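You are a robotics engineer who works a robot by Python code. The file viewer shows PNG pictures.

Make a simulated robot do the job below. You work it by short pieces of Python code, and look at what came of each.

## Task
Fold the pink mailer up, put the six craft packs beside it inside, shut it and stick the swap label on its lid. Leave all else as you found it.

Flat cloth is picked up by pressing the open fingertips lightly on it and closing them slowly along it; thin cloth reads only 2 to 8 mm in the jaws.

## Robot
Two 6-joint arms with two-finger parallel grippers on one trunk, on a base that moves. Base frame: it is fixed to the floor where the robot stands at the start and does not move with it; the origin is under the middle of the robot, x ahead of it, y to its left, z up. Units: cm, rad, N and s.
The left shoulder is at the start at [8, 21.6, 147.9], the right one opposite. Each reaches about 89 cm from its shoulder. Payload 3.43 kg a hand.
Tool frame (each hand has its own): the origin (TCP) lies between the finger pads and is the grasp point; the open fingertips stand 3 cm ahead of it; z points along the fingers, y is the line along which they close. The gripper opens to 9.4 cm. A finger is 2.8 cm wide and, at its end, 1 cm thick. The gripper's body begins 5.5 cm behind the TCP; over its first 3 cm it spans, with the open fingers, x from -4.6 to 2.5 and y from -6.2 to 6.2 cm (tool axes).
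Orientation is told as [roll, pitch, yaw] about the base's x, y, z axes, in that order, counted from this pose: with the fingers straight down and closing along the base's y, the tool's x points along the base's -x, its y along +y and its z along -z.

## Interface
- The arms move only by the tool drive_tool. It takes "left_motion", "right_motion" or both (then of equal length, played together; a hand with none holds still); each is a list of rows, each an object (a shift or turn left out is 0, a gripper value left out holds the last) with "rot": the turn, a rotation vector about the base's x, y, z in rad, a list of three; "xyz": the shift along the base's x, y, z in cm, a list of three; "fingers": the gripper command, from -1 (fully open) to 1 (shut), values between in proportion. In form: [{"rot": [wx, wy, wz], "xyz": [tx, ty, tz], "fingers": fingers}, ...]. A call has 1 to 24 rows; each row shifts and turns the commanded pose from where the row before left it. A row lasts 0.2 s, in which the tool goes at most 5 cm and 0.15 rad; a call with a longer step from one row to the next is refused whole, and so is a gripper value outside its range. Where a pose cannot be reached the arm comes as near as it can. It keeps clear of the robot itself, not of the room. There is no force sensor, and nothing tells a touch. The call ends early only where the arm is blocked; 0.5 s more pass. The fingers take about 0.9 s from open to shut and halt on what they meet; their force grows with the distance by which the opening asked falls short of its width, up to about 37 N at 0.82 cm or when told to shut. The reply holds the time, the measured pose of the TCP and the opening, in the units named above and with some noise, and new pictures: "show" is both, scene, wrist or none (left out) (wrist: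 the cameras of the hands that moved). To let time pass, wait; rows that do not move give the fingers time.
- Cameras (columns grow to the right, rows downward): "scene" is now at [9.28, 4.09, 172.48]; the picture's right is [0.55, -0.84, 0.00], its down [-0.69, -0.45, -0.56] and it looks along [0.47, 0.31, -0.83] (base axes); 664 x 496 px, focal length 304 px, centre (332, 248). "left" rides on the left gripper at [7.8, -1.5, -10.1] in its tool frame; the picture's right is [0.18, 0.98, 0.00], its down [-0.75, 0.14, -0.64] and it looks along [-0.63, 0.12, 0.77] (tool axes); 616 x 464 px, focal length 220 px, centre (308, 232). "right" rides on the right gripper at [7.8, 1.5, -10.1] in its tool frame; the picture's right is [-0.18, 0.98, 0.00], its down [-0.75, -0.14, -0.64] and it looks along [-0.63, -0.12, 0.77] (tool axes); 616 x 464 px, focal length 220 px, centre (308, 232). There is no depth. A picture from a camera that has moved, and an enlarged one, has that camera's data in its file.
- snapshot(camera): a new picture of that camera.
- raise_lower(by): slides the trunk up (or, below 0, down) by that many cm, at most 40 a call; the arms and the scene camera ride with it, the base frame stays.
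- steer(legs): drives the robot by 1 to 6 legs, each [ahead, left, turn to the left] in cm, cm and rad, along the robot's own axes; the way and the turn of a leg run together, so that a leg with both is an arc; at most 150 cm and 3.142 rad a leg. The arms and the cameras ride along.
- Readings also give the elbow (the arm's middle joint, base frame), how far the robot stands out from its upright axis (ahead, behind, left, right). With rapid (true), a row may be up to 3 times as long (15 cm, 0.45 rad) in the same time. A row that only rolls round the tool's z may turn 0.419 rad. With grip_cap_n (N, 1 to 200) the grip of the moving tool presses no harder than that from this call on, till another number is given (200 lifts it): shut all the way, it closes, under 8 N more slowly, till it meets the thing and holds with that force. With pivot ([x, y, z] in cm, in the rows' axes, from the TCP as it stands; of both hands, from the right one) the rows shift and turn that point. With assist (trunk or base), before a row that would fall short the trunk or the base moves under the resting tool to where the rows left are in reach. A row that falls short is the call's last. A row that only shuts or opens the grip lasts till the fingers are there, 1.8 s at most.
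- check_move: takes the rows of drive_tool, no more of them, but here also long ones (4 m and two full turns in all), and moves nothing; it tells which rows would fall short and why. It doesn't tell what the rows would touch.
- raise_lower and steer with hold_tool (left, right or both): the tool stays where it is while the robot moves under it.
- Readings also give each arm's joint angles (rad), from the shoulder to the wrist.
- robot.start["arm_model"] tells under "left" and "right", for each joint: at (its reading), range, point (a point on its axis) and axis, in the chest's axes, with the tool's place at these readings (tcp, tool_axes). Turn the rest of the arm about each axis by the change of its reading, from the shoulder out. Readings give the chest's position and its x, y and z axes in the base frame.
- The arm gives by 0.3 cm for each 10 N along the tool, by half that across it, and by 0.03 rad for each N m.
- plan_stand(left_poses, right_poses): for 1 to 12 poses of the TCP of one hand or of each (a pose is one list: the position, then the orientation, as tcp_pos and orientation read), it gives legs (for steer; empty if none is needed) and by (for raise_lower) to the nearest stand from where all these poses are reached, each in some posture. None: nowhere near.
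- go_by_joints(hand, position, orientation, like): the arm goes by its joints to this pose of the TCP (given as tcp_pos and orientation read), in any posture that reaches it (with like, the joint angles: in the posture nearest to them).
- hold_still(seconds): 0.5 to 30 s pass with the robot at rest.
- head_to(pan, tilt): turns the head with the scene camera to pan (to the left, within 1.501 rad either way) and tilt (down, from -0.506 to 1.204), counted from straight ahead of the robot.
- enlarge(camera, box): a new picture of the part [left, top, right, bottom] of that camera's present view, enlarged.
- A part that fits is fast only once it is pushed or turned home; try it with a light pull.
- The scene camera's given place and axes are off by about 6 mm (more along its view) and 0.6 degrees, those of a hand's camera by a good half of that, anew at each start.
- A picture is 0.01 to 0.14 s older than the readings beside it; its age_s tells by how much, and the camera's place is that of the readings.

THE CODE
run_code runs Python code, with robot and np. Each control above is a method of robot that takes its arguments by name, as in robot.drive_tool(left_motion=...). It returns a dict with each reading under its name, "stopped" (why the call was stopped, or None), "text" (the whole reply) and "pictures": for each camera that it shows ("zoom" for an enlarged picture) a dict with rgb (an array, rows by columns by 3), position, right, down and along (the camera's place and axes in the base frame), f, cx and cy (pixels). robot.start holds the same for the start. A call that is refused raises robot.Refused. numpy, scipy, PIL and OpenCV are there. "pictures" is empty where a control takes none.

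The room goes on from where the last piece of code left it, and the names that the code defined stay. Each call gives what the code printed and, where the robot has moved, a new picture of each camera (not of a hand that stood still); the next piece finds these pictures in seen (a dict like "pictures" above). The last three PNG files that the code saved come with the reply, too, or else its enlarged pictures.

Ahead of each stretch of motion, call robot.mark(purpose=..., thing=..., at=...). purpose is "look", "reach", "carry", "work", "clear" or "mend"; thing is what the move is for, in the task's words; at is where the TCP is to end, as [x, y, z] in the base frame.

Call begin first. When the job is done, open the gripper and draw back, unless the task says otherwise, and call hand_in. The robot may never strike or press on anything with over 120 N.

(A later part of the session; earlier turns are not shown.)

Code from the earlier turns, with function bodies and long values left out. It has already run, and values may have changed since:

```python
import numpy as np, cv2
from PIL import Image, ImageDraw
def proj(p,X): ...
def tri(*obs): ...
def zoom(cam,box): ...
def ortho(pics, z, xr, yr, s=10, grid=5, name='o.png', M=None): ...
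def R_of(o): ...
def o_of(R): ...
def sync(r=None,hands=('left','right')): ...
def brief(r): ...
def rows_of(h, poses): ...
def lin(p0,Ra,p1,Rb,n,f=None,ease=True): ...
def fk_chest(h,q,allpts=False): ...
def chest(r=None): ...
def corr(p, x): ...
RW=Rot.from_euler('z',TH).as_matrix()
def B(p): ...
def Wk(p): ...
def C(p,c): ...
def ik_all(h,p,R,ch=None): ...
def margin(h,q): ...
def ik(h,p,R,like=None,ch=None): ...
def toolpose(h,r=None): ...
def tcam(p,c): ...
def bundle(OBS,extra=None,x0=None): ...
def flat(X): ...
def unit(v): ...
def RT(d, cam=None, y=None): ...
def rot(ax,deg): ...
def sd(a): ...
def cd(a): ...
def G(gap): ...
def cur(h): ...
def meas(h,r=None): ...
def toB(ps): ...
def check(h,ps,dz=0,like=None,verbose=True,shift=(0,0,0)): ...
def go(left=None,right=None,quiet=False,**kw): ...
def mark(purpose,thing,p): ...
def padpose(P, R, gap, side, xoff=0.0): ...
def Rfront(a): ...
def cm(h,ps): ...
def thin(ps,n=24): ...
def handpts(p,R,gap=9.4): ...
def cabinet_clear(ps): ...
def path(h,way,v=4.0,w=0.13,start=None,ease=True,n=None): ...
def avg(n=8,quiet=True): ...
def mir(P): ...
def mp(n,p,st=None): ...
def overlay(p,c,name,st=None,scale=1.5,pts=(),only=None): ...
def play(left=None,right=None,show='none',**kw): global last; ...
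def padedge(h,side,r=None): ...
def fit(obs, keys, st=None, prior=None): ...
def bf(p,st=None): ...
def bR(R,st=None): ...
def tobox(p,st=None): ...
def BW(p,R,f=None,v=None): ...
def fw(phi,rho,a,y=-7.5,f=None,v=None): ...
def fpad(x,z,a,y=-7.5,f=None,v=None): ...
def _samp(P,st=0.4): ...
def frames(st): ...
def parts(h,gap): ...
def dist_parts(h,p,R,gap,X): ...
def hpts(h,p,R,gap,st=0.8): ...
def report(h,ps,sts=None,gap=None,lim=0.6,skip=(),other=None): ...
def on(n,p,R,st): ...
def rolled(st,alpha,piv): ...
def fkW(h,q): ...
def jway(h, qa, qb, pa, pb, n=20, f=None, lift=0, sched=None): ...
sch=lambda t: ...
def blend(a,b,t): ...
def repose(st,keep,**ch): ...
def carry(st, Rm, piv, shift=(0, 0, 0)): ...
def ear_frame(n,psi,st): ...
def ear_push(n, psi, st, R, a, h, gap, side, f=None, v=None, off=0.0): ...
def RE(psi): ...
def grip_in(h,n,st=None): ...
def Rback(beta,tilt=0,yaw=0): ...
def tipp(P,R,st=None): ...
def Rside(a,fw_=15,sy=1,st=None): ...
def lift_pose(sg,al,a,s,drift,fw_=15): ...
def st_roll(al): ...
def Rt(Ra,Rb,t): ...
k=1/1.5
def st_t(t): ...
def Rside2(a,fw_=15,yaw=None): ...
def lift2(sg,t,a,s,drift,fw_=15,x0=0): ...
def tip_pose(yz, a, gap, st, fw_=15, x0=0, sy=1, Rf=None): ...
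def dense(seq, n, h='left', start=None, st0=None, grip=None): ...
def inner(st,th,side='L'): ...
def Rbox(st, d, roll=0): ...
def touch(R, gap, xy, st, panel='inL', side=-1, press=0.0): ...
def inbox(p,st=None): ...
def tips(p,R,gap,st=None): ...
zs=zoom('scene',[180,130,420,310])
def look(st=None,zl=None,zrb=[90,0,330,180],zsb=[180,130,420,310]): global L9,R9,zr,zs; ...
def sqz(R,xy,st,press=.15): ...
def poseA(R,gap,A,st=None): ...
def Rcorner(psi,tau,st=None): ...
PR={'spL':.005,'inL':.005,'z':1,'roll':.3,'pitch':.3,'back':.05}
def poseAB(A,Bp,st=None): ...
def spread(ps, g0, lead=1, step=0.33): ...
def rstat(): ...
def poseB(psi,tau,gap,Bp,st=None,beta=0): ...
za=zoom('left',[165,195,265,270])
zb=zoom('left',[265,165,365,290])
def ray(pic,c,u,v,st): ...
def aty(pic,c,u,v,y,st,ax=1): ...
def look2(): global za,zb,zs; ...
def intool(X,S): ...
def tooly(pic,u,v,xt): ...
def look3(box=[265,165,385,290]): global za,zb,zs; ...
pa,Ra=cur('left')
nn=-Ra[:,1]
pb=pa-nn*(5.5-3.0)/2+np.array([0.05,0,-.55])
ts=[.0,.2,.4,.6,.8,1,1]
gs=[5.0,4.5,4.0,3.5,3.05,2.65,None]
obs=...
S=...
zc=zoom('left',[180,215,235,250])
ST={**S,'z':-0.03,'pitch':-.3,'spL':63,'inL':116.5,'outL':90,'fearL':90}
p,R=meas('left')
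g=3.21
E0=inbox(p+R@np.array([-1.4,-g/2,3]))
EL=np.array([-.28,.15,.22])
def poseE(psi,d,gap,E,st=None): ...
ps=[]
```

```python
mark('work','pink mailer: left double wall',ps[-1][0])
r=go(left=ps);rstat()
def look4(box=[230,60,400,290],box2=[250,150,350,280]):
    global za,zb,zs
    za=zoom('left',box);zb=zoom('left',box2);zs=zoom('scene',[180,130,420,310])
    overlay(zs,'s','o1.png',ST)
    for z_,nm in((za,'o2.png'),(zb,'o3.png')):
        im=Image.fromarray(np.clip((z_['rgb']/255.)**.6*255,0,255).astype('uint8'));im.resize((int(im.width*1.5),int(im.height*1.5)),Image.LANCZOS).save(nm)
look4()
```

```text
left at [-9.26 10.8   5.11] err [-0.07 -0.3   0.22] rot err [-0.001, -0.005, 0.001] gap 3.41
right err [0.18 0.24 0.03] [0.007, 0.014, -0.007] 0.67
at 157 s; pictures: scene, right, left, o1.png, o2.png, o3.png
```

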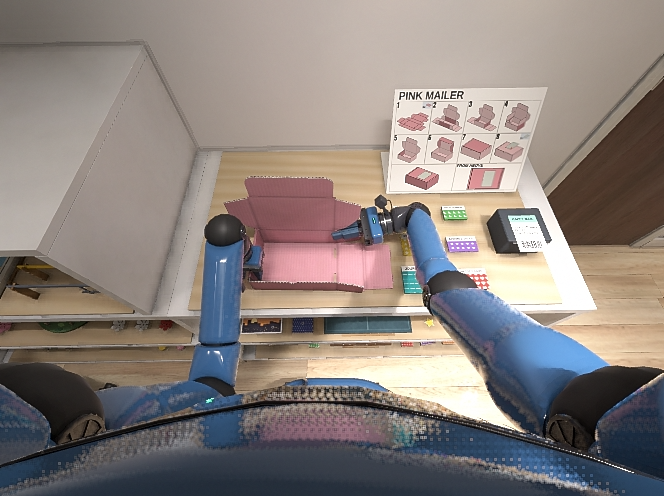

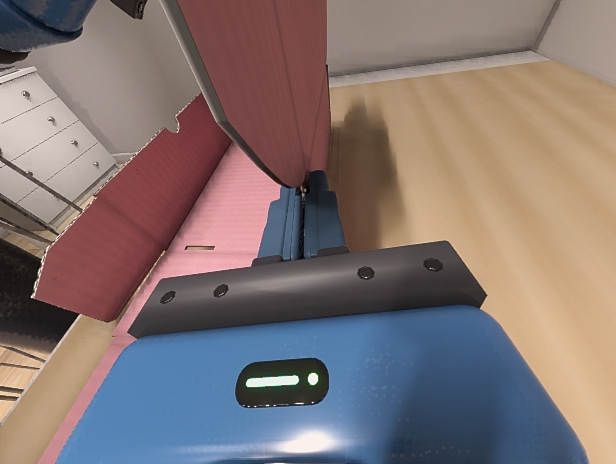

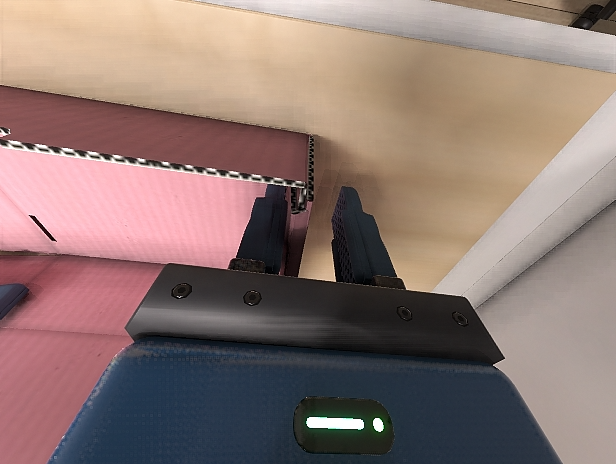

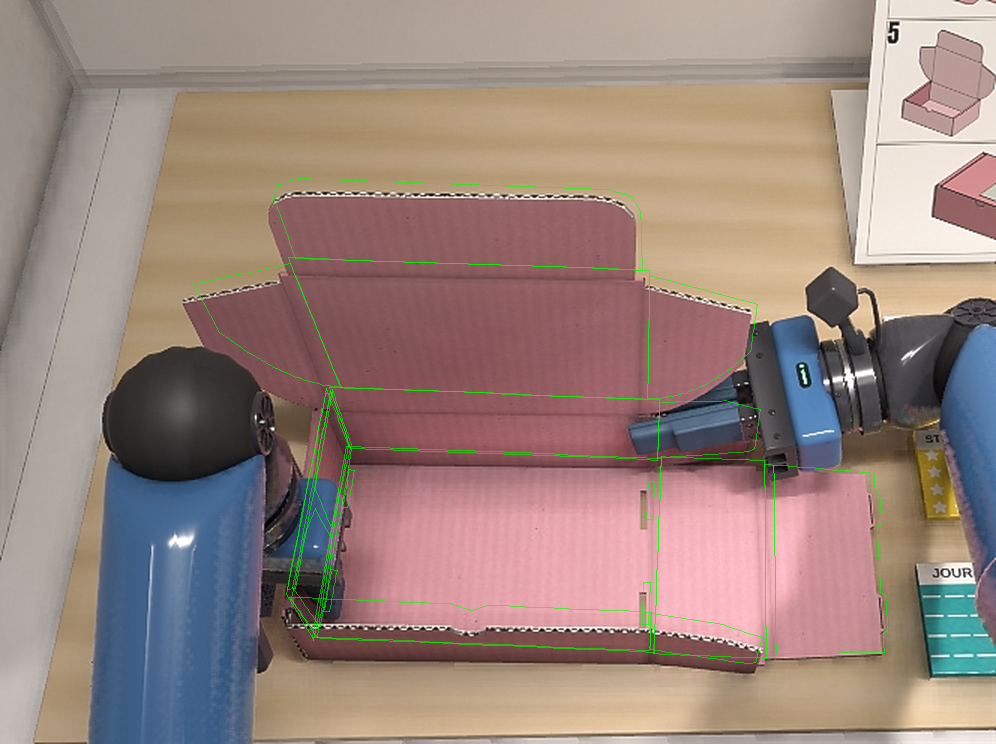

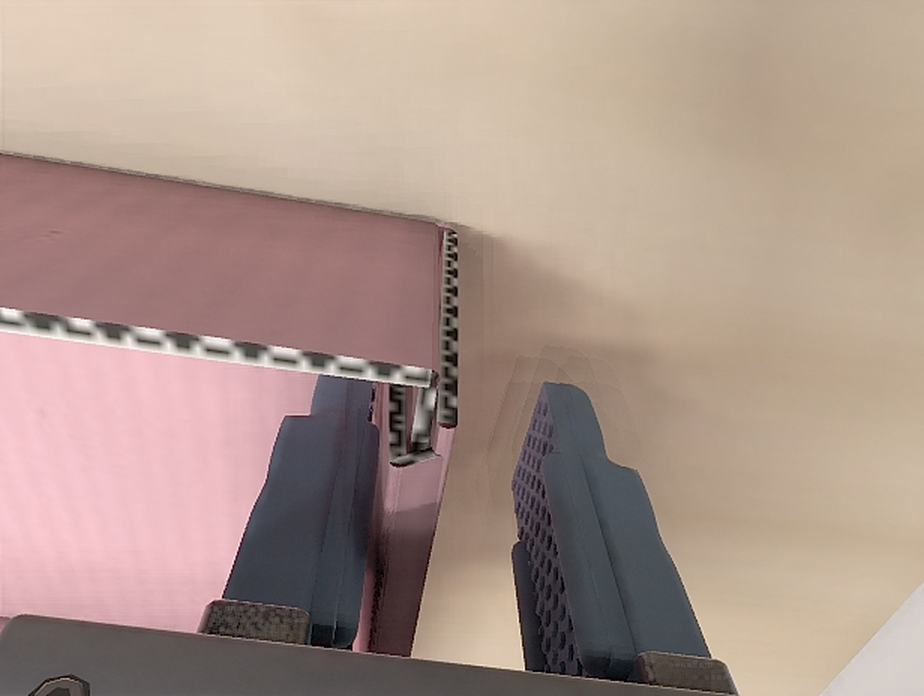

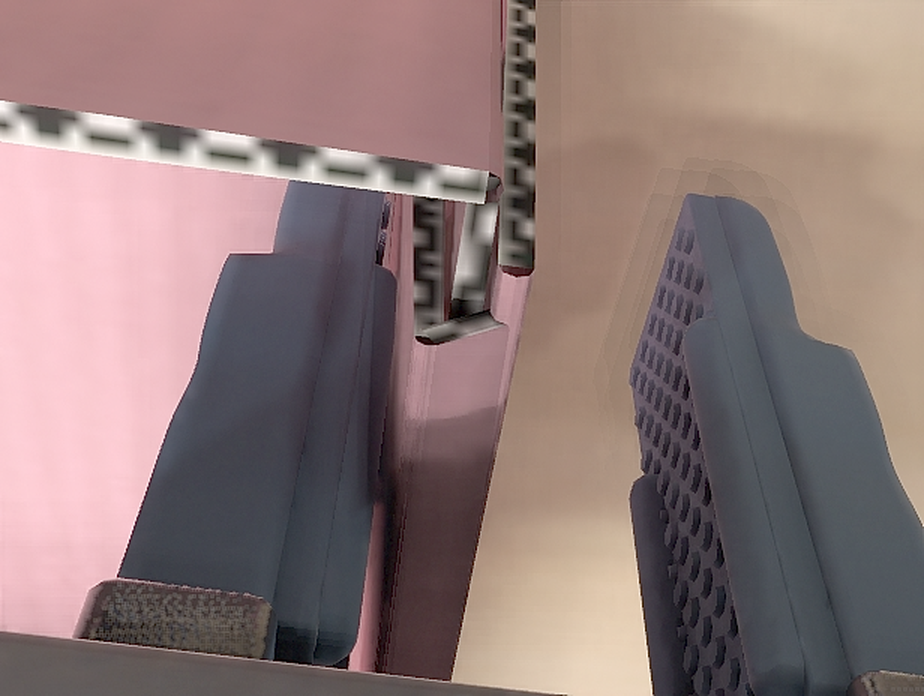

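```python
obs=[(zs,'s','lid',(29.15,10.28),279*k,273*k),(zs,'s','lid',(29.15,-10.28),643*k,280*k),(zs,'s','back',(14.8,-10.28),641*k,414*k),(zs,'s','back',(14.8,10.28),333*k,410*k),
(zs,'s','inR',(-6.8,-26.48),878*k,657*k),(zs,'s','inR',(6.8,-26.48),866*k,476*k),(zs,'s','base',(5.46,-10.7),643*k,491*k),(zs,'s','front',(-14.7,-11.07,-.1),650*k,633*k),(zs,'s','front',(-14.7,11.07,-.1),291*k,627*k),(zs,'s','front',(-7.4,11.07,-.2),311*k,658*k),
(zb,'l','front',(-14.7,11.17,-.1),492*k,188*k),(zb,'l','outL',(-7.53,18.73,-.1),517*k,268*k),(zb,'l','inL',(-7.17,19.38,-.1),428*k,335*k),(za,'l','outL',(-7.53,11.35,-.1),451*k,229*k),(za,'l','front',(-7.4,11.1,-.2),438*k,224*k)]
S=fit(obs,['x','y','z','yaw','roll','pitch','back','lid','front','outL','spL'],{**ST,'z':0,'roll':0.0,'pitch':-.1},prior={**PR,'roll':.1})
overlay(zb,'l','o3.png',S,only=['inL','spL','outL','front','fearL'])
p,R=meas('left');g=3.41;print([inbox(p+R@np.array([sx*1.4,sy*g/2,zz]),S) for sy in(-1,1) for sx in(-1,1) for zz in(3,-2)])
```

```text
{'x': -5.32, 'y': -0.96, 'z': -0.11, 'yaw': -1.73, 'roll': 0.87, 'pitch': -0.07, 'back': 91.23, 'lid': -0.38, 'front': 82.96, 'outL': 91.25, 'spL': 52.57} res cm [0.13, 0.02, 0.18, 0.01, 0.01, 0.01, -0.11, -0.11, 0.27, -0.1, -0.0, 0.06, 0.12, -0.09, 0.11, -0.13, -0.34, -0.16, 0.1, -0.1, 0.26, -0.21, -0.02, -0.04, 0.04, -0.08, 0.1, -0.11, 0.13, -0.01]
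[array([-2.8 ,  9.95,  2.12]), array([-3.02,  9.99,  7.12]), array([-5.6 , 10.04,  2.  ]), array([-5.82, 10.07,  6.99]), array([-2.7 , 13.36,  2.1 ]), array([-2.92, 13.39,  7.1 ]), array([-5.5 , 13.44,  1.98]), array([-5.72, 13.48,  6.97])]
at 157 s; pictures: o3.png
```

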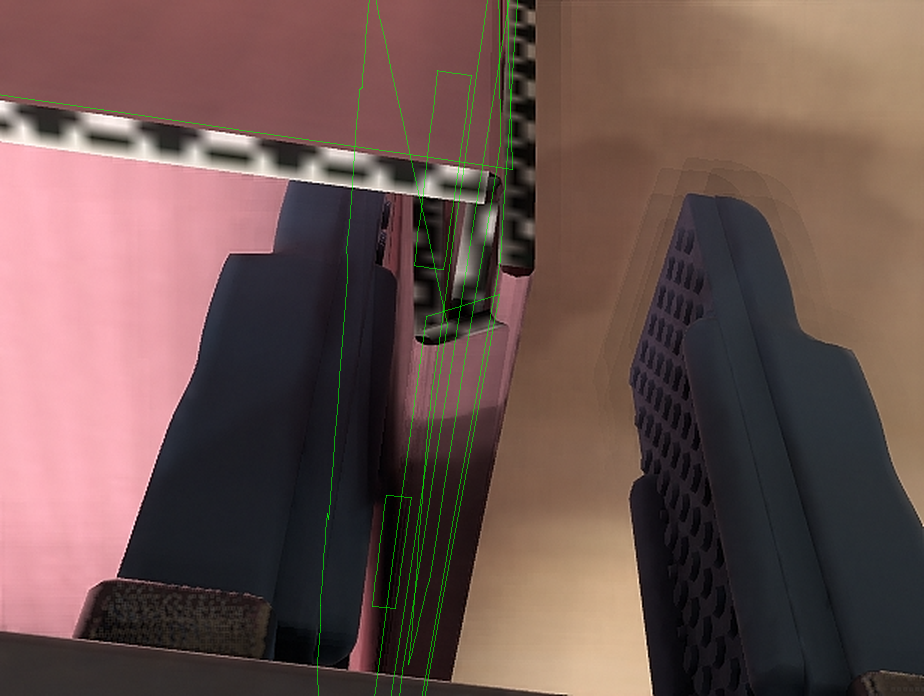

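```python
def toolat(pic,u,v,zW,h='left'):
    p,R=meas(h);q=C(pic,h[0]);d=q['along']+q['right']*(u*k-q['cx'])/q['f']+q['down']*(v*k-q['cy'])/q['f'];o=Wk(q['position']);d=RW.T@d;X=o+d*(zW-o[2])/d[2];return X,(X-p)@R
for nm,pic,u,v,z in[('front top outer',zb,488,172,7.2),('front top inner',zb,484,203,7.2),('outer top outer',zb,533,268,7.28),('outer top inner',zb,499,264,7.28),('inner top outer',zb,415,335,7.6),('outer bottom',za,458,231,-.1),('front bottom',za,438,224,-.15),('front bottom far',za,0,153,-.15),('front top far',za,0,308,7.2)]:
    print(nm,*toolat(pic,u,v,z))
print('A rail',tooly(zb,395,285,1.3),tooly(zb,360,640,1.3),'B rail',tooly(zb,686,335,1.3),tooly(zb,745,680,1.3),'B far',tooly(zb,631,490,-1.3))
```

```text
front top outer [-13.15  10.07   7.2 ] [ 3.75 -0.94 -2.27]
front top inner [-12.9   10.07   7.2 ] [ 3.5  -0.93 -2.26]
outer top outer [-12.45  10.49   7.28] [ 3.07 -0.49 -2.32]
outer top inner [-12.46  10.23   7.28] [ 3.06 -0.74 -2.32]
inner top outer [-11.98   9.67   7.6 ] [ 2.54 -1.27 -2.62]
outer bottom [-12.35  10.68  -0.1 ] [ 3.32 -0.36  5.06]
front bottom [-12.43  10.25  -0.15] [ 3.36 -0.8   5.11]
front bottom far [-12.72   1.5   -0.15] [ 3.12 -9.55  5.03]
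front top far [-13.34   5.08   7.2 ] [ 3.64 -5.93 -2.32]
A rail [ 1.3  -1.44 -0.08] [ 1.3  -1.37 -4.49] B rail [ 1.3   1.45 -0.17] [ 1.3   1.35 -4.44] B far [-1.3   1.61  0.4 ]
at 157 s; pictures: none, as the robot has not moved
```

```python
pa,Ra=cur('left');pb=pa-Ra[:,1]*1.12;pc=pb+np.array([0,0,-1.5])
ps=[(pa,Ra,G(2.6)),(pa+(pb-pa)*.35,Ra,G(1.9)),(pa+(pb-pa)*.7,Ra,G(1.3)),(pb,Ra,G(.68)),(pb,Ra,None),(pb,Ra,None)]+[(pb+(pc-pb)*t,Ra,None) for t in(.3,.6,.85,1)]
check('left',ps);print(cm('left',ps))
mark('work','pink mailer: left inner wall tabs',pc)
r=go(left=ps);rstat();look4(box2=[260,150,360,280])
```

```text
left rows 10 margin (np.float64(0.12), 'row', 5, 'joint', 6) max joint step 0.02 wrist dist 46.2 end q [-0.03  0.    0.    1.88 -0.01 -1.84 -0.01]
every row is in reach
left at [-9.4   9.84  4.56] err [-0.15 -0.14  1.18] rot err [0.001, -0.012, 0.016] gap 1.28
right err [-0.05  0.3   0.01] [-0.008, 0.012, -0.008] 0.68
at 159 s; pictures: scene, left, o1.png, o2.png, o3.png
```

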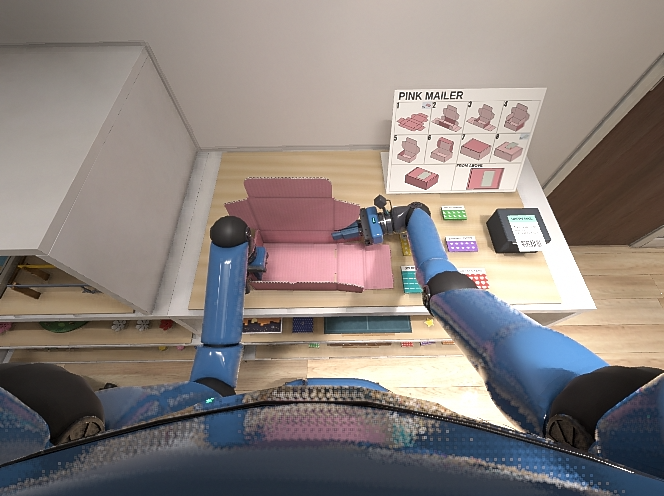

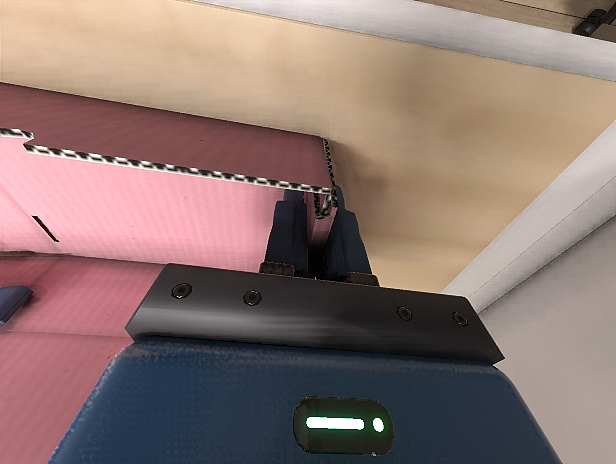

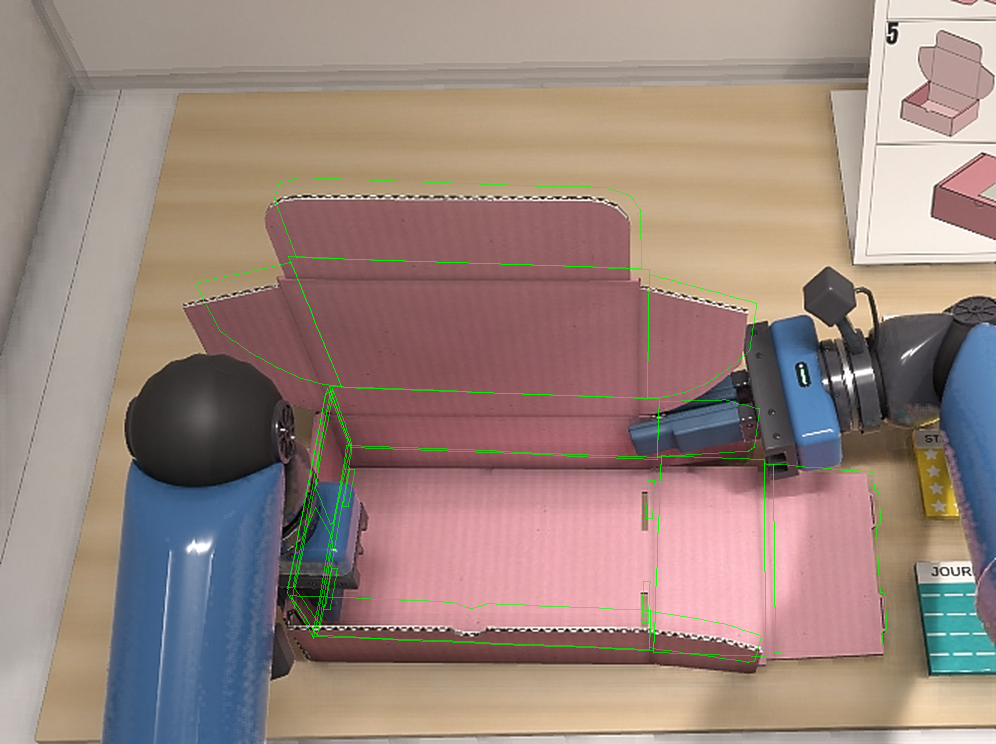

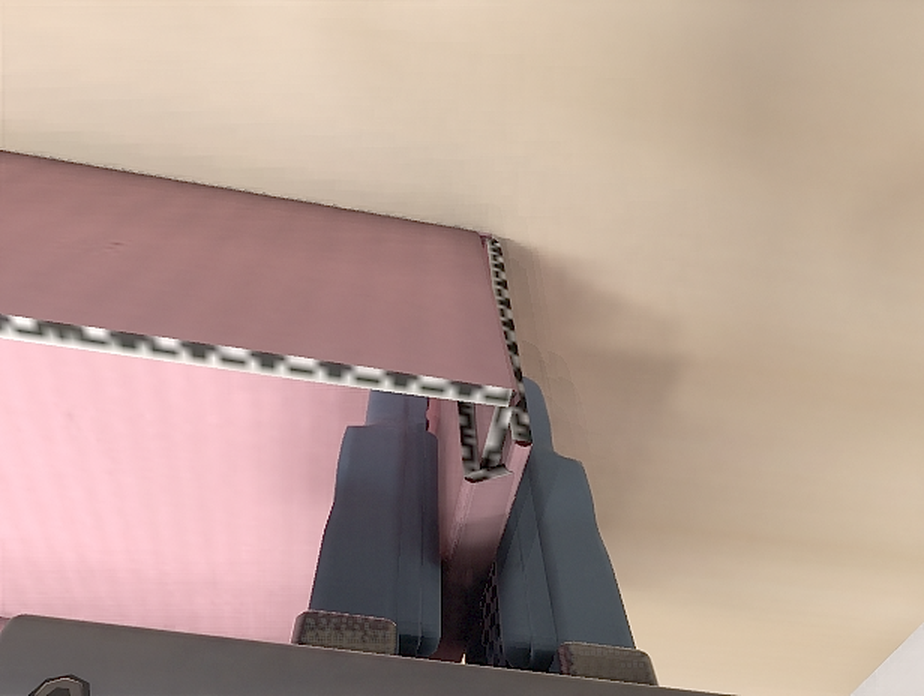

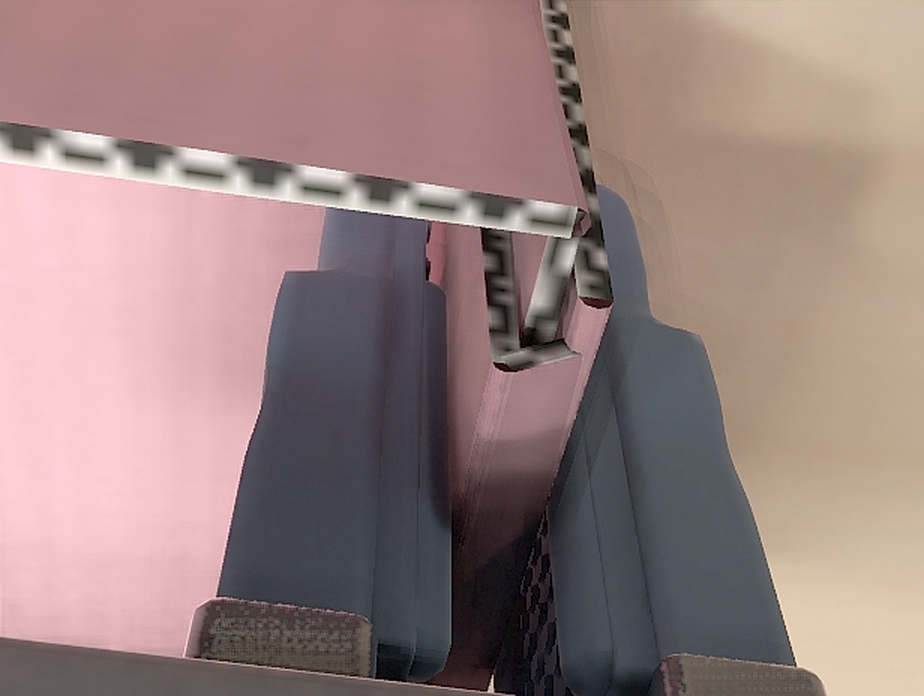

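```python
for nm,pic,u,v,z in[('front top outer',zb,578,206,7.2),('outer top outer',zb,612,300,7.28),('inner top outer',zb,494,362,7.6),('outer bottom',za,500,238,-.1),('front bottom',za,482,233,-.15),('front bottom far',za,0,150,-.15)]:
    print(nm,*toolat(pic,u,v,z))
obs=[(zs,'s','lid',(29.15,10.28),276*k,277*k),(zs,'s','lid',(29.15,-10.28),639*k,281*k),(zs,'s','back',(14.8,-10.28),641*k,417*k),(zs,'s','back',(14.8,10.28),334*k,414*k),
(zs,'s','inR',(-6.8,-26.48),880*k,656*k),(zs,'s','inR',(6.8,-26.48),866*k,474*k),(zs,'s','base',(5.46,-10.7),644*k,492*k),(zs,'s','front',(-14.7,-11.07,-.1),650*k,632*k),(zs,'s','front',(-14.7,11.07,-.1),292*k,629*k),(zs,'s','front',(-7.4,11.07,-.2),312*k,661*k),
(zb,'l','front',(-14.7,11.17,-.1),578*k,220*k),(zb,'l','outL',(-7.53,18.73,-.1),596*k,298*k),(zb,'l','inL',(-7.17,19.38,-.1),505*k,360*k),(za,'l','outL',(-7.53,11.35,-.1),495*k,238*k),(za,'l','front',(-7.4,11.1,-.2),482*k,233*k)]
S=fit(obs,['x','y','z','yaw','roll','pitch','back','lid','front','outL','spL'],{**S,'z':0,'roll':0.0,'pitch':-.1},prior={**PR,'roll':.3})
ST={**S,'z':-0.03,'roll':0,'pitch':0,'spL':63,'inL':117,'outL':90,'front':85}
p,R=meas('left');print(inbox(p),inbox(p+R[:,2])-inbox(p),inbox(p+R[:,1])-inbox(p))
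pa,Ra=cur('left');pu=pa+np.array([0,0,.95]);pm=p.copy()   # pu: the same place, unloaded
ay=R[:,1]*np.array([1,1,0]);ay=unit(ay);ax=np.cross(ay,[0,0,1.])
def tilt_pose(fw,tipx,lipz):
    Rn=rot(Ra[:,1],-(fw-2))@Ra;tip0=inbox(pm+3*Ra[:,2])
    lip=Rn@np.array([2.5,0,-5.5]);q=pm+ax*(tipx-inbox(pm)[0]-(3*Rn[:,2])@ax);q[2]=lipz-lip[2]
    return q-np.array([-.15,-.05,.22]),Rn
q1=tilt_pose(16,-1.6,8.75);q2=tilt_pose(30,1.7,7.85)
ps=[(pu,Ra,G(1.7))]+path('left',[(*q1,None),(*q2,None)],v=1.2,w=.1,start=(pu,Ra))
for q in ps: print(q[0],inbox(q[0]+3*q[1][:,2]),inbox(q[0]+q[1]@np.array([2.5,0,-5.5])))
report('left',[(a+[-.15,-.05,.22],b,c) for a,b,c in ps],ST,lim=1.5,gap=1.7);check('left',ps);print(cm('left',ps))
```

```text
front top outer [-13.68  10.05   7.2 ] [ 4.15  0.04 -2.86]
outer top outer [-13.04  10.42   7.28] [ 3.52  0.44 -2.9 ]
inner top outer [-12.65   9.66   7.6 ] [ 3.08 -0.3  -3.21]
outer bottom [-12.8   10.57  -0.1 ] [3.67 0.52 4.48]
front bottom [-12.83  10.19  -0.15] [3.68 0.14 4.53]
front bottom far [-13.1    0.92  -0.15] [ 3.52 -9.14  4.42]
{'x': -5.57, 'y': -1.03, 'z': -0.19, 'yaw': -1.52, 'roll': 0.13, 'pitch': -0.38, 'back': 91.78, 'lid': -1.75, 'front': 83.78, 'outL': 91.16, 'spL': 58.42} res cm [0.1, 0.05, 0.15, -0.03, -0.06, -0.04, -0.21, -0.01, 0.23, -0.08, 0.05, 0.12, 0.09, -0.09, 0.09, -0.06, -0.33, -0.08, 0.18, -0.03, 0.23, -0.05, -0.02, 0.03, 0.01, 0.01, 0.04, -0.09, 0.05, 0.01]
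[-4.12 10.77  4.59] [ 0.05  0.01 -1.  ] [0.02 1.   0.01]
[-9.25  9.99  4.33] [-3.85 10.94  1.36] [-6.69 10.95  9.75]
[-8.92  9.95  4.25] [-3.37 10.91  1.3 ] [-6.62 10.94  9.54]
[-8.25  9.89  4.1 ] [-2.41 10.85  1.19] [-6.44 10.91  9.07]
[-7.58  9.82  3.95] [-1.45 10.79  1.1 ] [-6.24 10.88  8.56]
[-6.53  9.77  4.03] [-0.12 10.76  1.28] [-5.61 10.88  8.23]
[-5.48  9.72  4.11] [ 1.19 10.73  1.47] [-4.95 10.88  7.86]
[-4.95  9.7   4.14] [ 1.85 10.71  1.58] [-4.6  10.88  7.66]
left near: f+/outL 0.1@6, F+/outL 0.1@6, F+/spL 0.2@6, f+/bearL 0.2@4, F+/bearL 0.2@5, rail/inL 0.3@6, rail/spL 0.3@6, F+/fearL 0.5@4, f+/fearL 0.5@3, rail/outL 0.6@6, f-/inL 0.7@0, f+/inL 0.7@6, F-/inL 0.7@0, F+/inL 0.7@6, F-/spL 0.7@0, rail/fearL 0.8@6, f-/fearL 1.0@0, F-/fearL 1.0@0, f-/base 1.0@3, f-/board 1.1@3, f+/base 1.1@3, f+/board 1.1@3, f-/outL 1.3@0, F-/outL 1.3@0, f-/bearL 1.5@6, F-/bearL 1.5@6
left rows 7 margin (np.float64(0.13), 'row', 0, 'joint', 6) max joint step 0.12 wrist dist 45.7 end q [-0.03 -0.15  0.    1.97 -0.   -1.3  -0.01]
every row is in reach
at 159 s; pictures: scene
```

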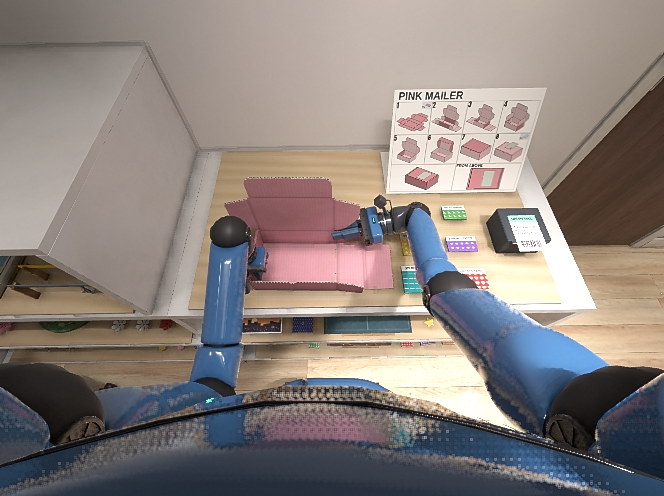

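```python
ax=frames(ST)['base'][0][:,0];Ra=rot([0,0,1],.9)@cur('left')[1]
def tilt_pose(fw,tipx,lipz):
    Rn=rot(Ra[:,1],-(fw-2))@Ra
    lip=Rn@np.array([2.5,0,-5.5]);q=pm+ax*(tipx-inbox(pm)[0]-(3*Rn[:,2])@ax);q[2]=lipz-lip[2]
    return q-np.array([-.15,-.1,.22]),Rn
q1=tilt_pose(16,-1.6,8.8);q2=tilt_pose(30,1.7,7.95)
ps=[(pu,cur('left')[1],G(1.7))]+path('left',[(*q1,None),(*q2,None)],v=1.2,w=.1,start=(pu,cur('left')[1]))
check('left',ps)
mark('work','pink mailer: left inner wall tabs',ps[-1][0])
r=go(left=ps);rstat();look4(box=[200,100,420,300],box2=[260,170,360,300])
```

```text
left rows 7 margin (np.float64(0.13), 'row', 0, 'joint', 6) max joint step 0.12 wrist dist 45.7 end q [-0.03 -0.15  0.    1.97 -0.01 -1.3   0.  ]
left at [-5.05  9.69  4.5 ] err [-0.1  -0.14  0.26] rot err [-0.003, -0.008, 0.001] gap 1.71
right err [0.26 0.19 0.18] [0.003, 0.013, -0.01] 0.68
at 161 s; pictures: scene, left, o1.png, o2.png, o3.png
```

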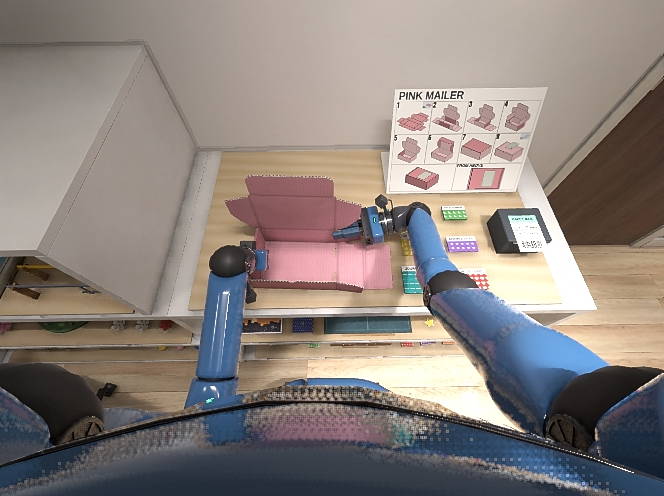

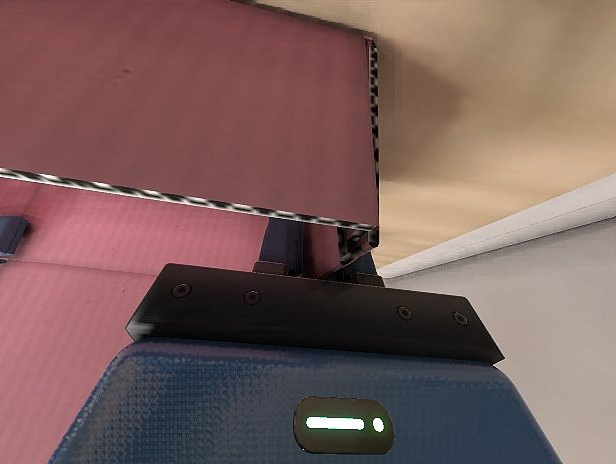

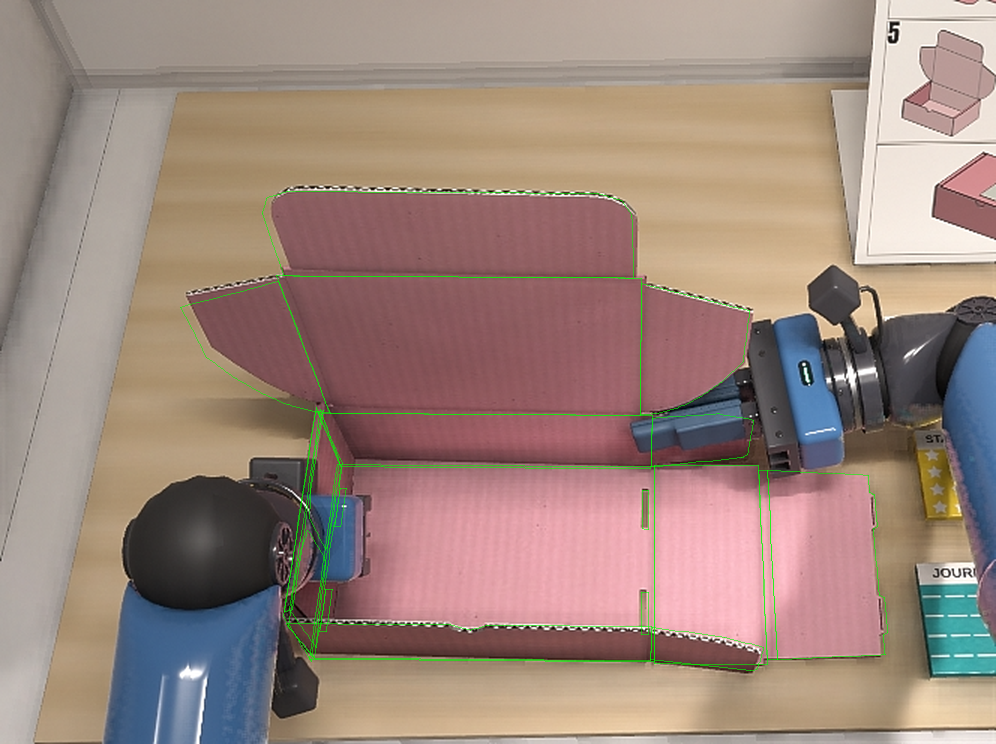

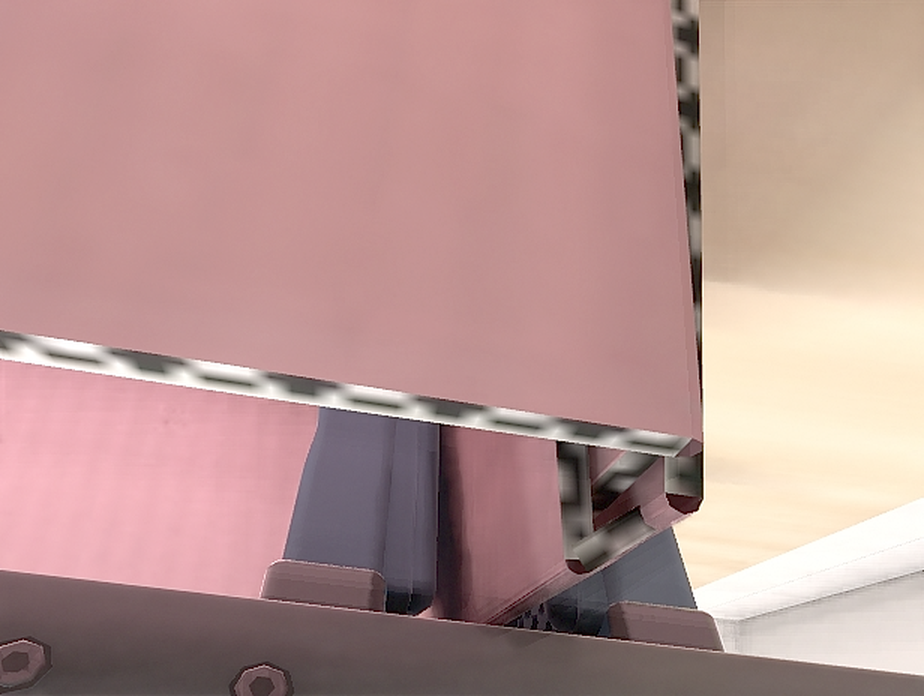

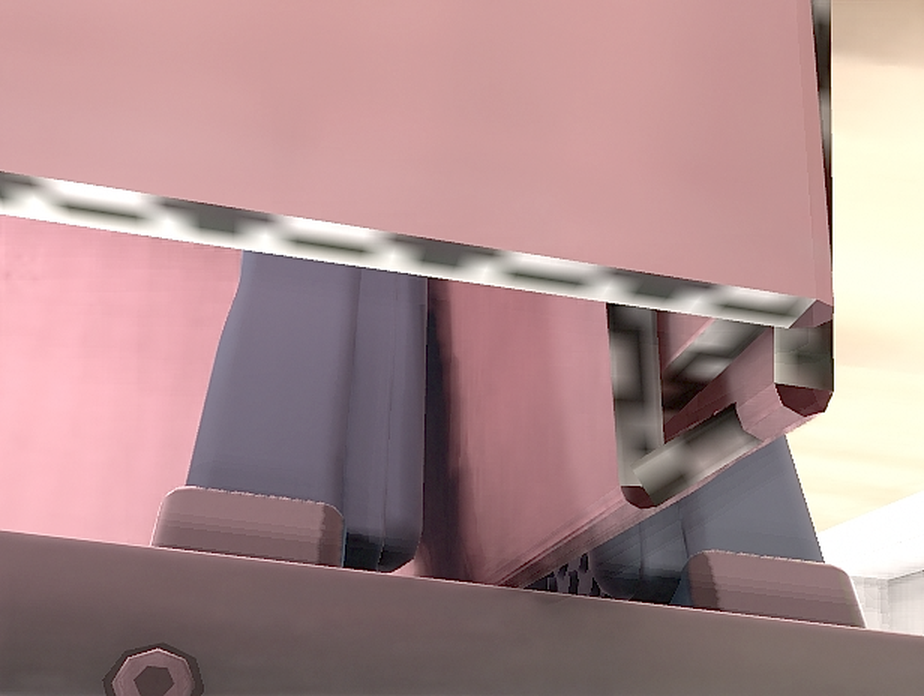

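```python
pa,Ra=cur('left');pc=pa+np.array([0,0,-1.6])
ps=[(pa,Ra,G(1.12)),(pa,Ra,None)]+[(pa+(pc-pa)*t,Ra,None) for t in(.25,.5,.75,1)]
check('left',ps)
mark('work','pink mailer: left inner wall tabs',pc)
r=go(left=ps);rstat();look4(box=[200,100,420,300],box2=[290,190,400,300]);print(r['text'])
```

```text
left rows 6 margin (np.float64(0.59), 'row', 1, 'joint', 4) max joint step 0.02 wrist dist 44.9 end q [-0.03 -0.15  0.    1.93 -0.01 -1.25  0.01]
left at [-5.15  9.82  3.85] err [-0.2  -0.01  1.21] rot err [-0.004, -0.005, 0.004] gap 1.33
right err [0.02 0.02 0.05] [-0.009, 0.012, -0.016] 0.67
time: 163.4
left_tcp_pos: [51.46, 79.16, 84.99]
left_orientation: [0.008, -0.534, 0.122]
left_finger_gap: 1.33
left_joint angles: [-0.028, -0.157, 0.0, 1.974, -0.01, -1.283, 0.007]
left_elbow: [9.66, 73.98, 98.49]
right_tcp_pos: [62.15, 56.68, 87.27]
right_orientation: [0.28, 1.375, -1.017]
right_finger_gap: 0.67
right_joint angles: [0.03, 0.536, 0.0, 0.677, 1.339, -1.649, 1.136]
right_elbow: [39.58, 34.24, 105.68]
left joints allow a turn about the tool's z of: [2.967, -2.967]
trunk travel left (down, up): [-68.1, 15.9]
robot x, y, heading: [7.07, 52.01, 0.141]
stands out: [63.3, 36.6, 32.6, 33.9]
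chest position: [6.88, 51.7, 134.82]
chest axes: [[0.9897, 0.1433, 0.0014], [-0.1433, 0.9897, 0.0007], [-0.0013, -0.0009, 1.0]]
head pan, tilt: [0.0, 1.052]
at 164 s; pictures: scene, left, o1.png, o2.png, o3.png
```

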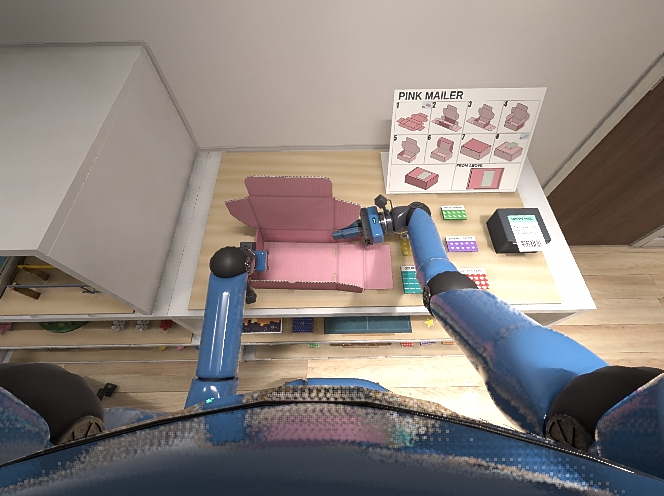

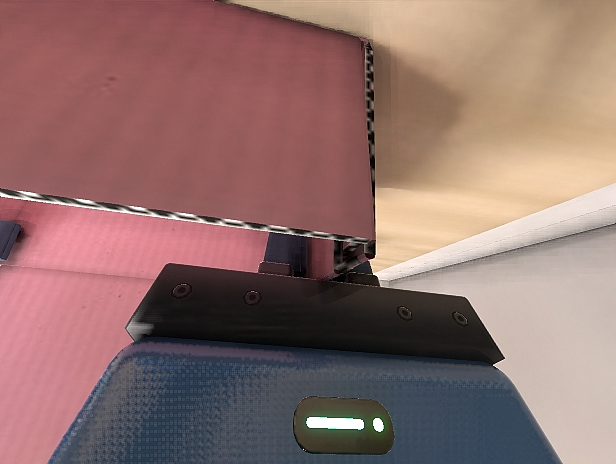

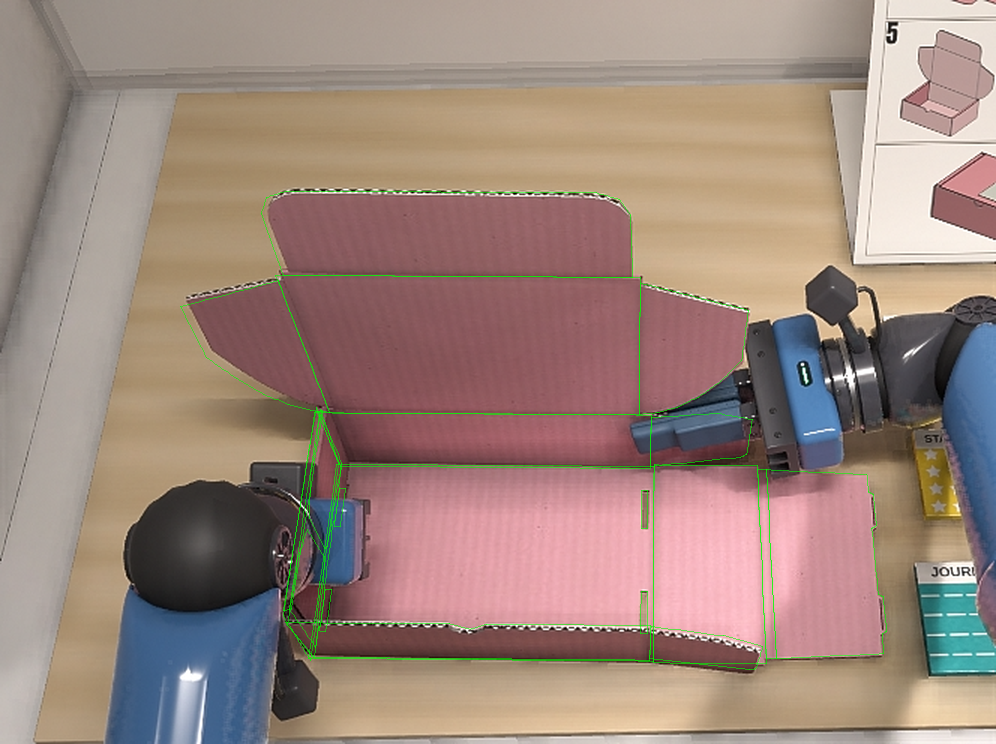

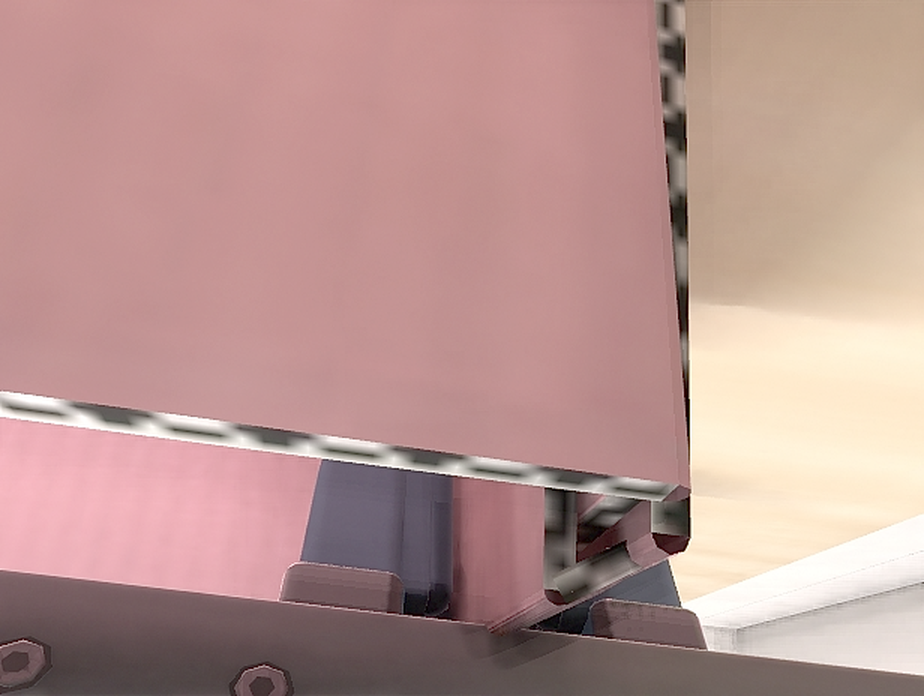

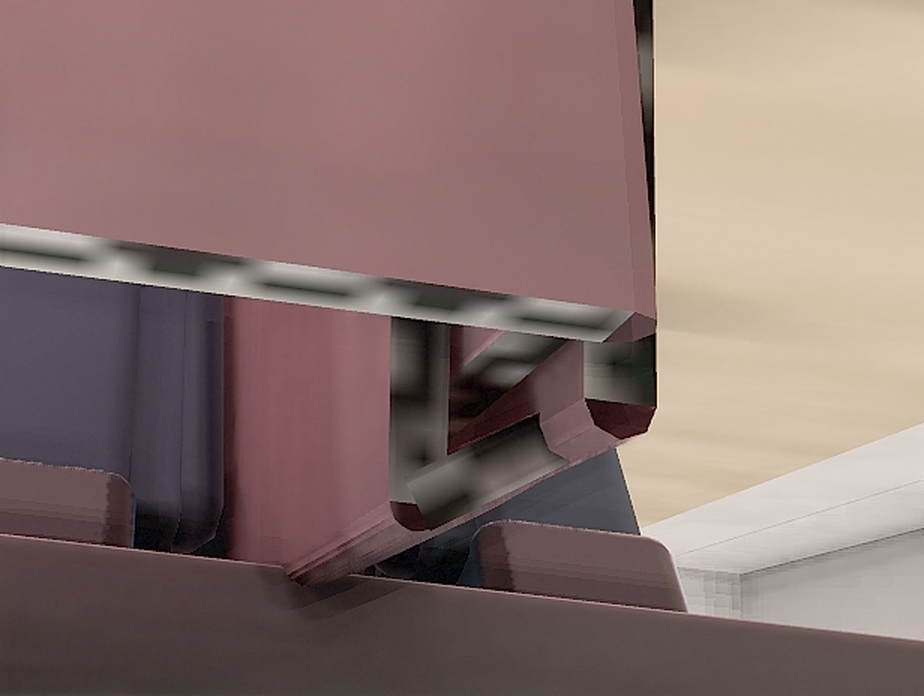

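```python
def avgzoom(cam,box,n=6):
    ims=[]
    for i in range(n):
        z_=zoom(cam,box);ims.append(z_['rgb'].astype(float))
    z_['rgb']=np.mean(ims,0).astype('uint8');return z_
def savez(z_,nm,top=255,gam=.7):
    im=Image.fromarray(np.clip((z_['rgb']/top)**gam*255,0,255).astype('uint8'));im.resize((int(im.width*1.5),int(im.height*1.5)),Image.LANCZOS).save(nm)
zd=avgzoom('scene',[245,222,285,258]);savez(zd,'o1.png',220,.9)
zc=avgzoom('left',[325,228,385,285]);savez(zc,'o2.png',130,.6)
ze=avgzoom('left',[330,10,400,80]);savez(ze,'o3.png',150,.7)
```

```text
at 164 s; pictures: o1.png, o2.png, o3.png
```

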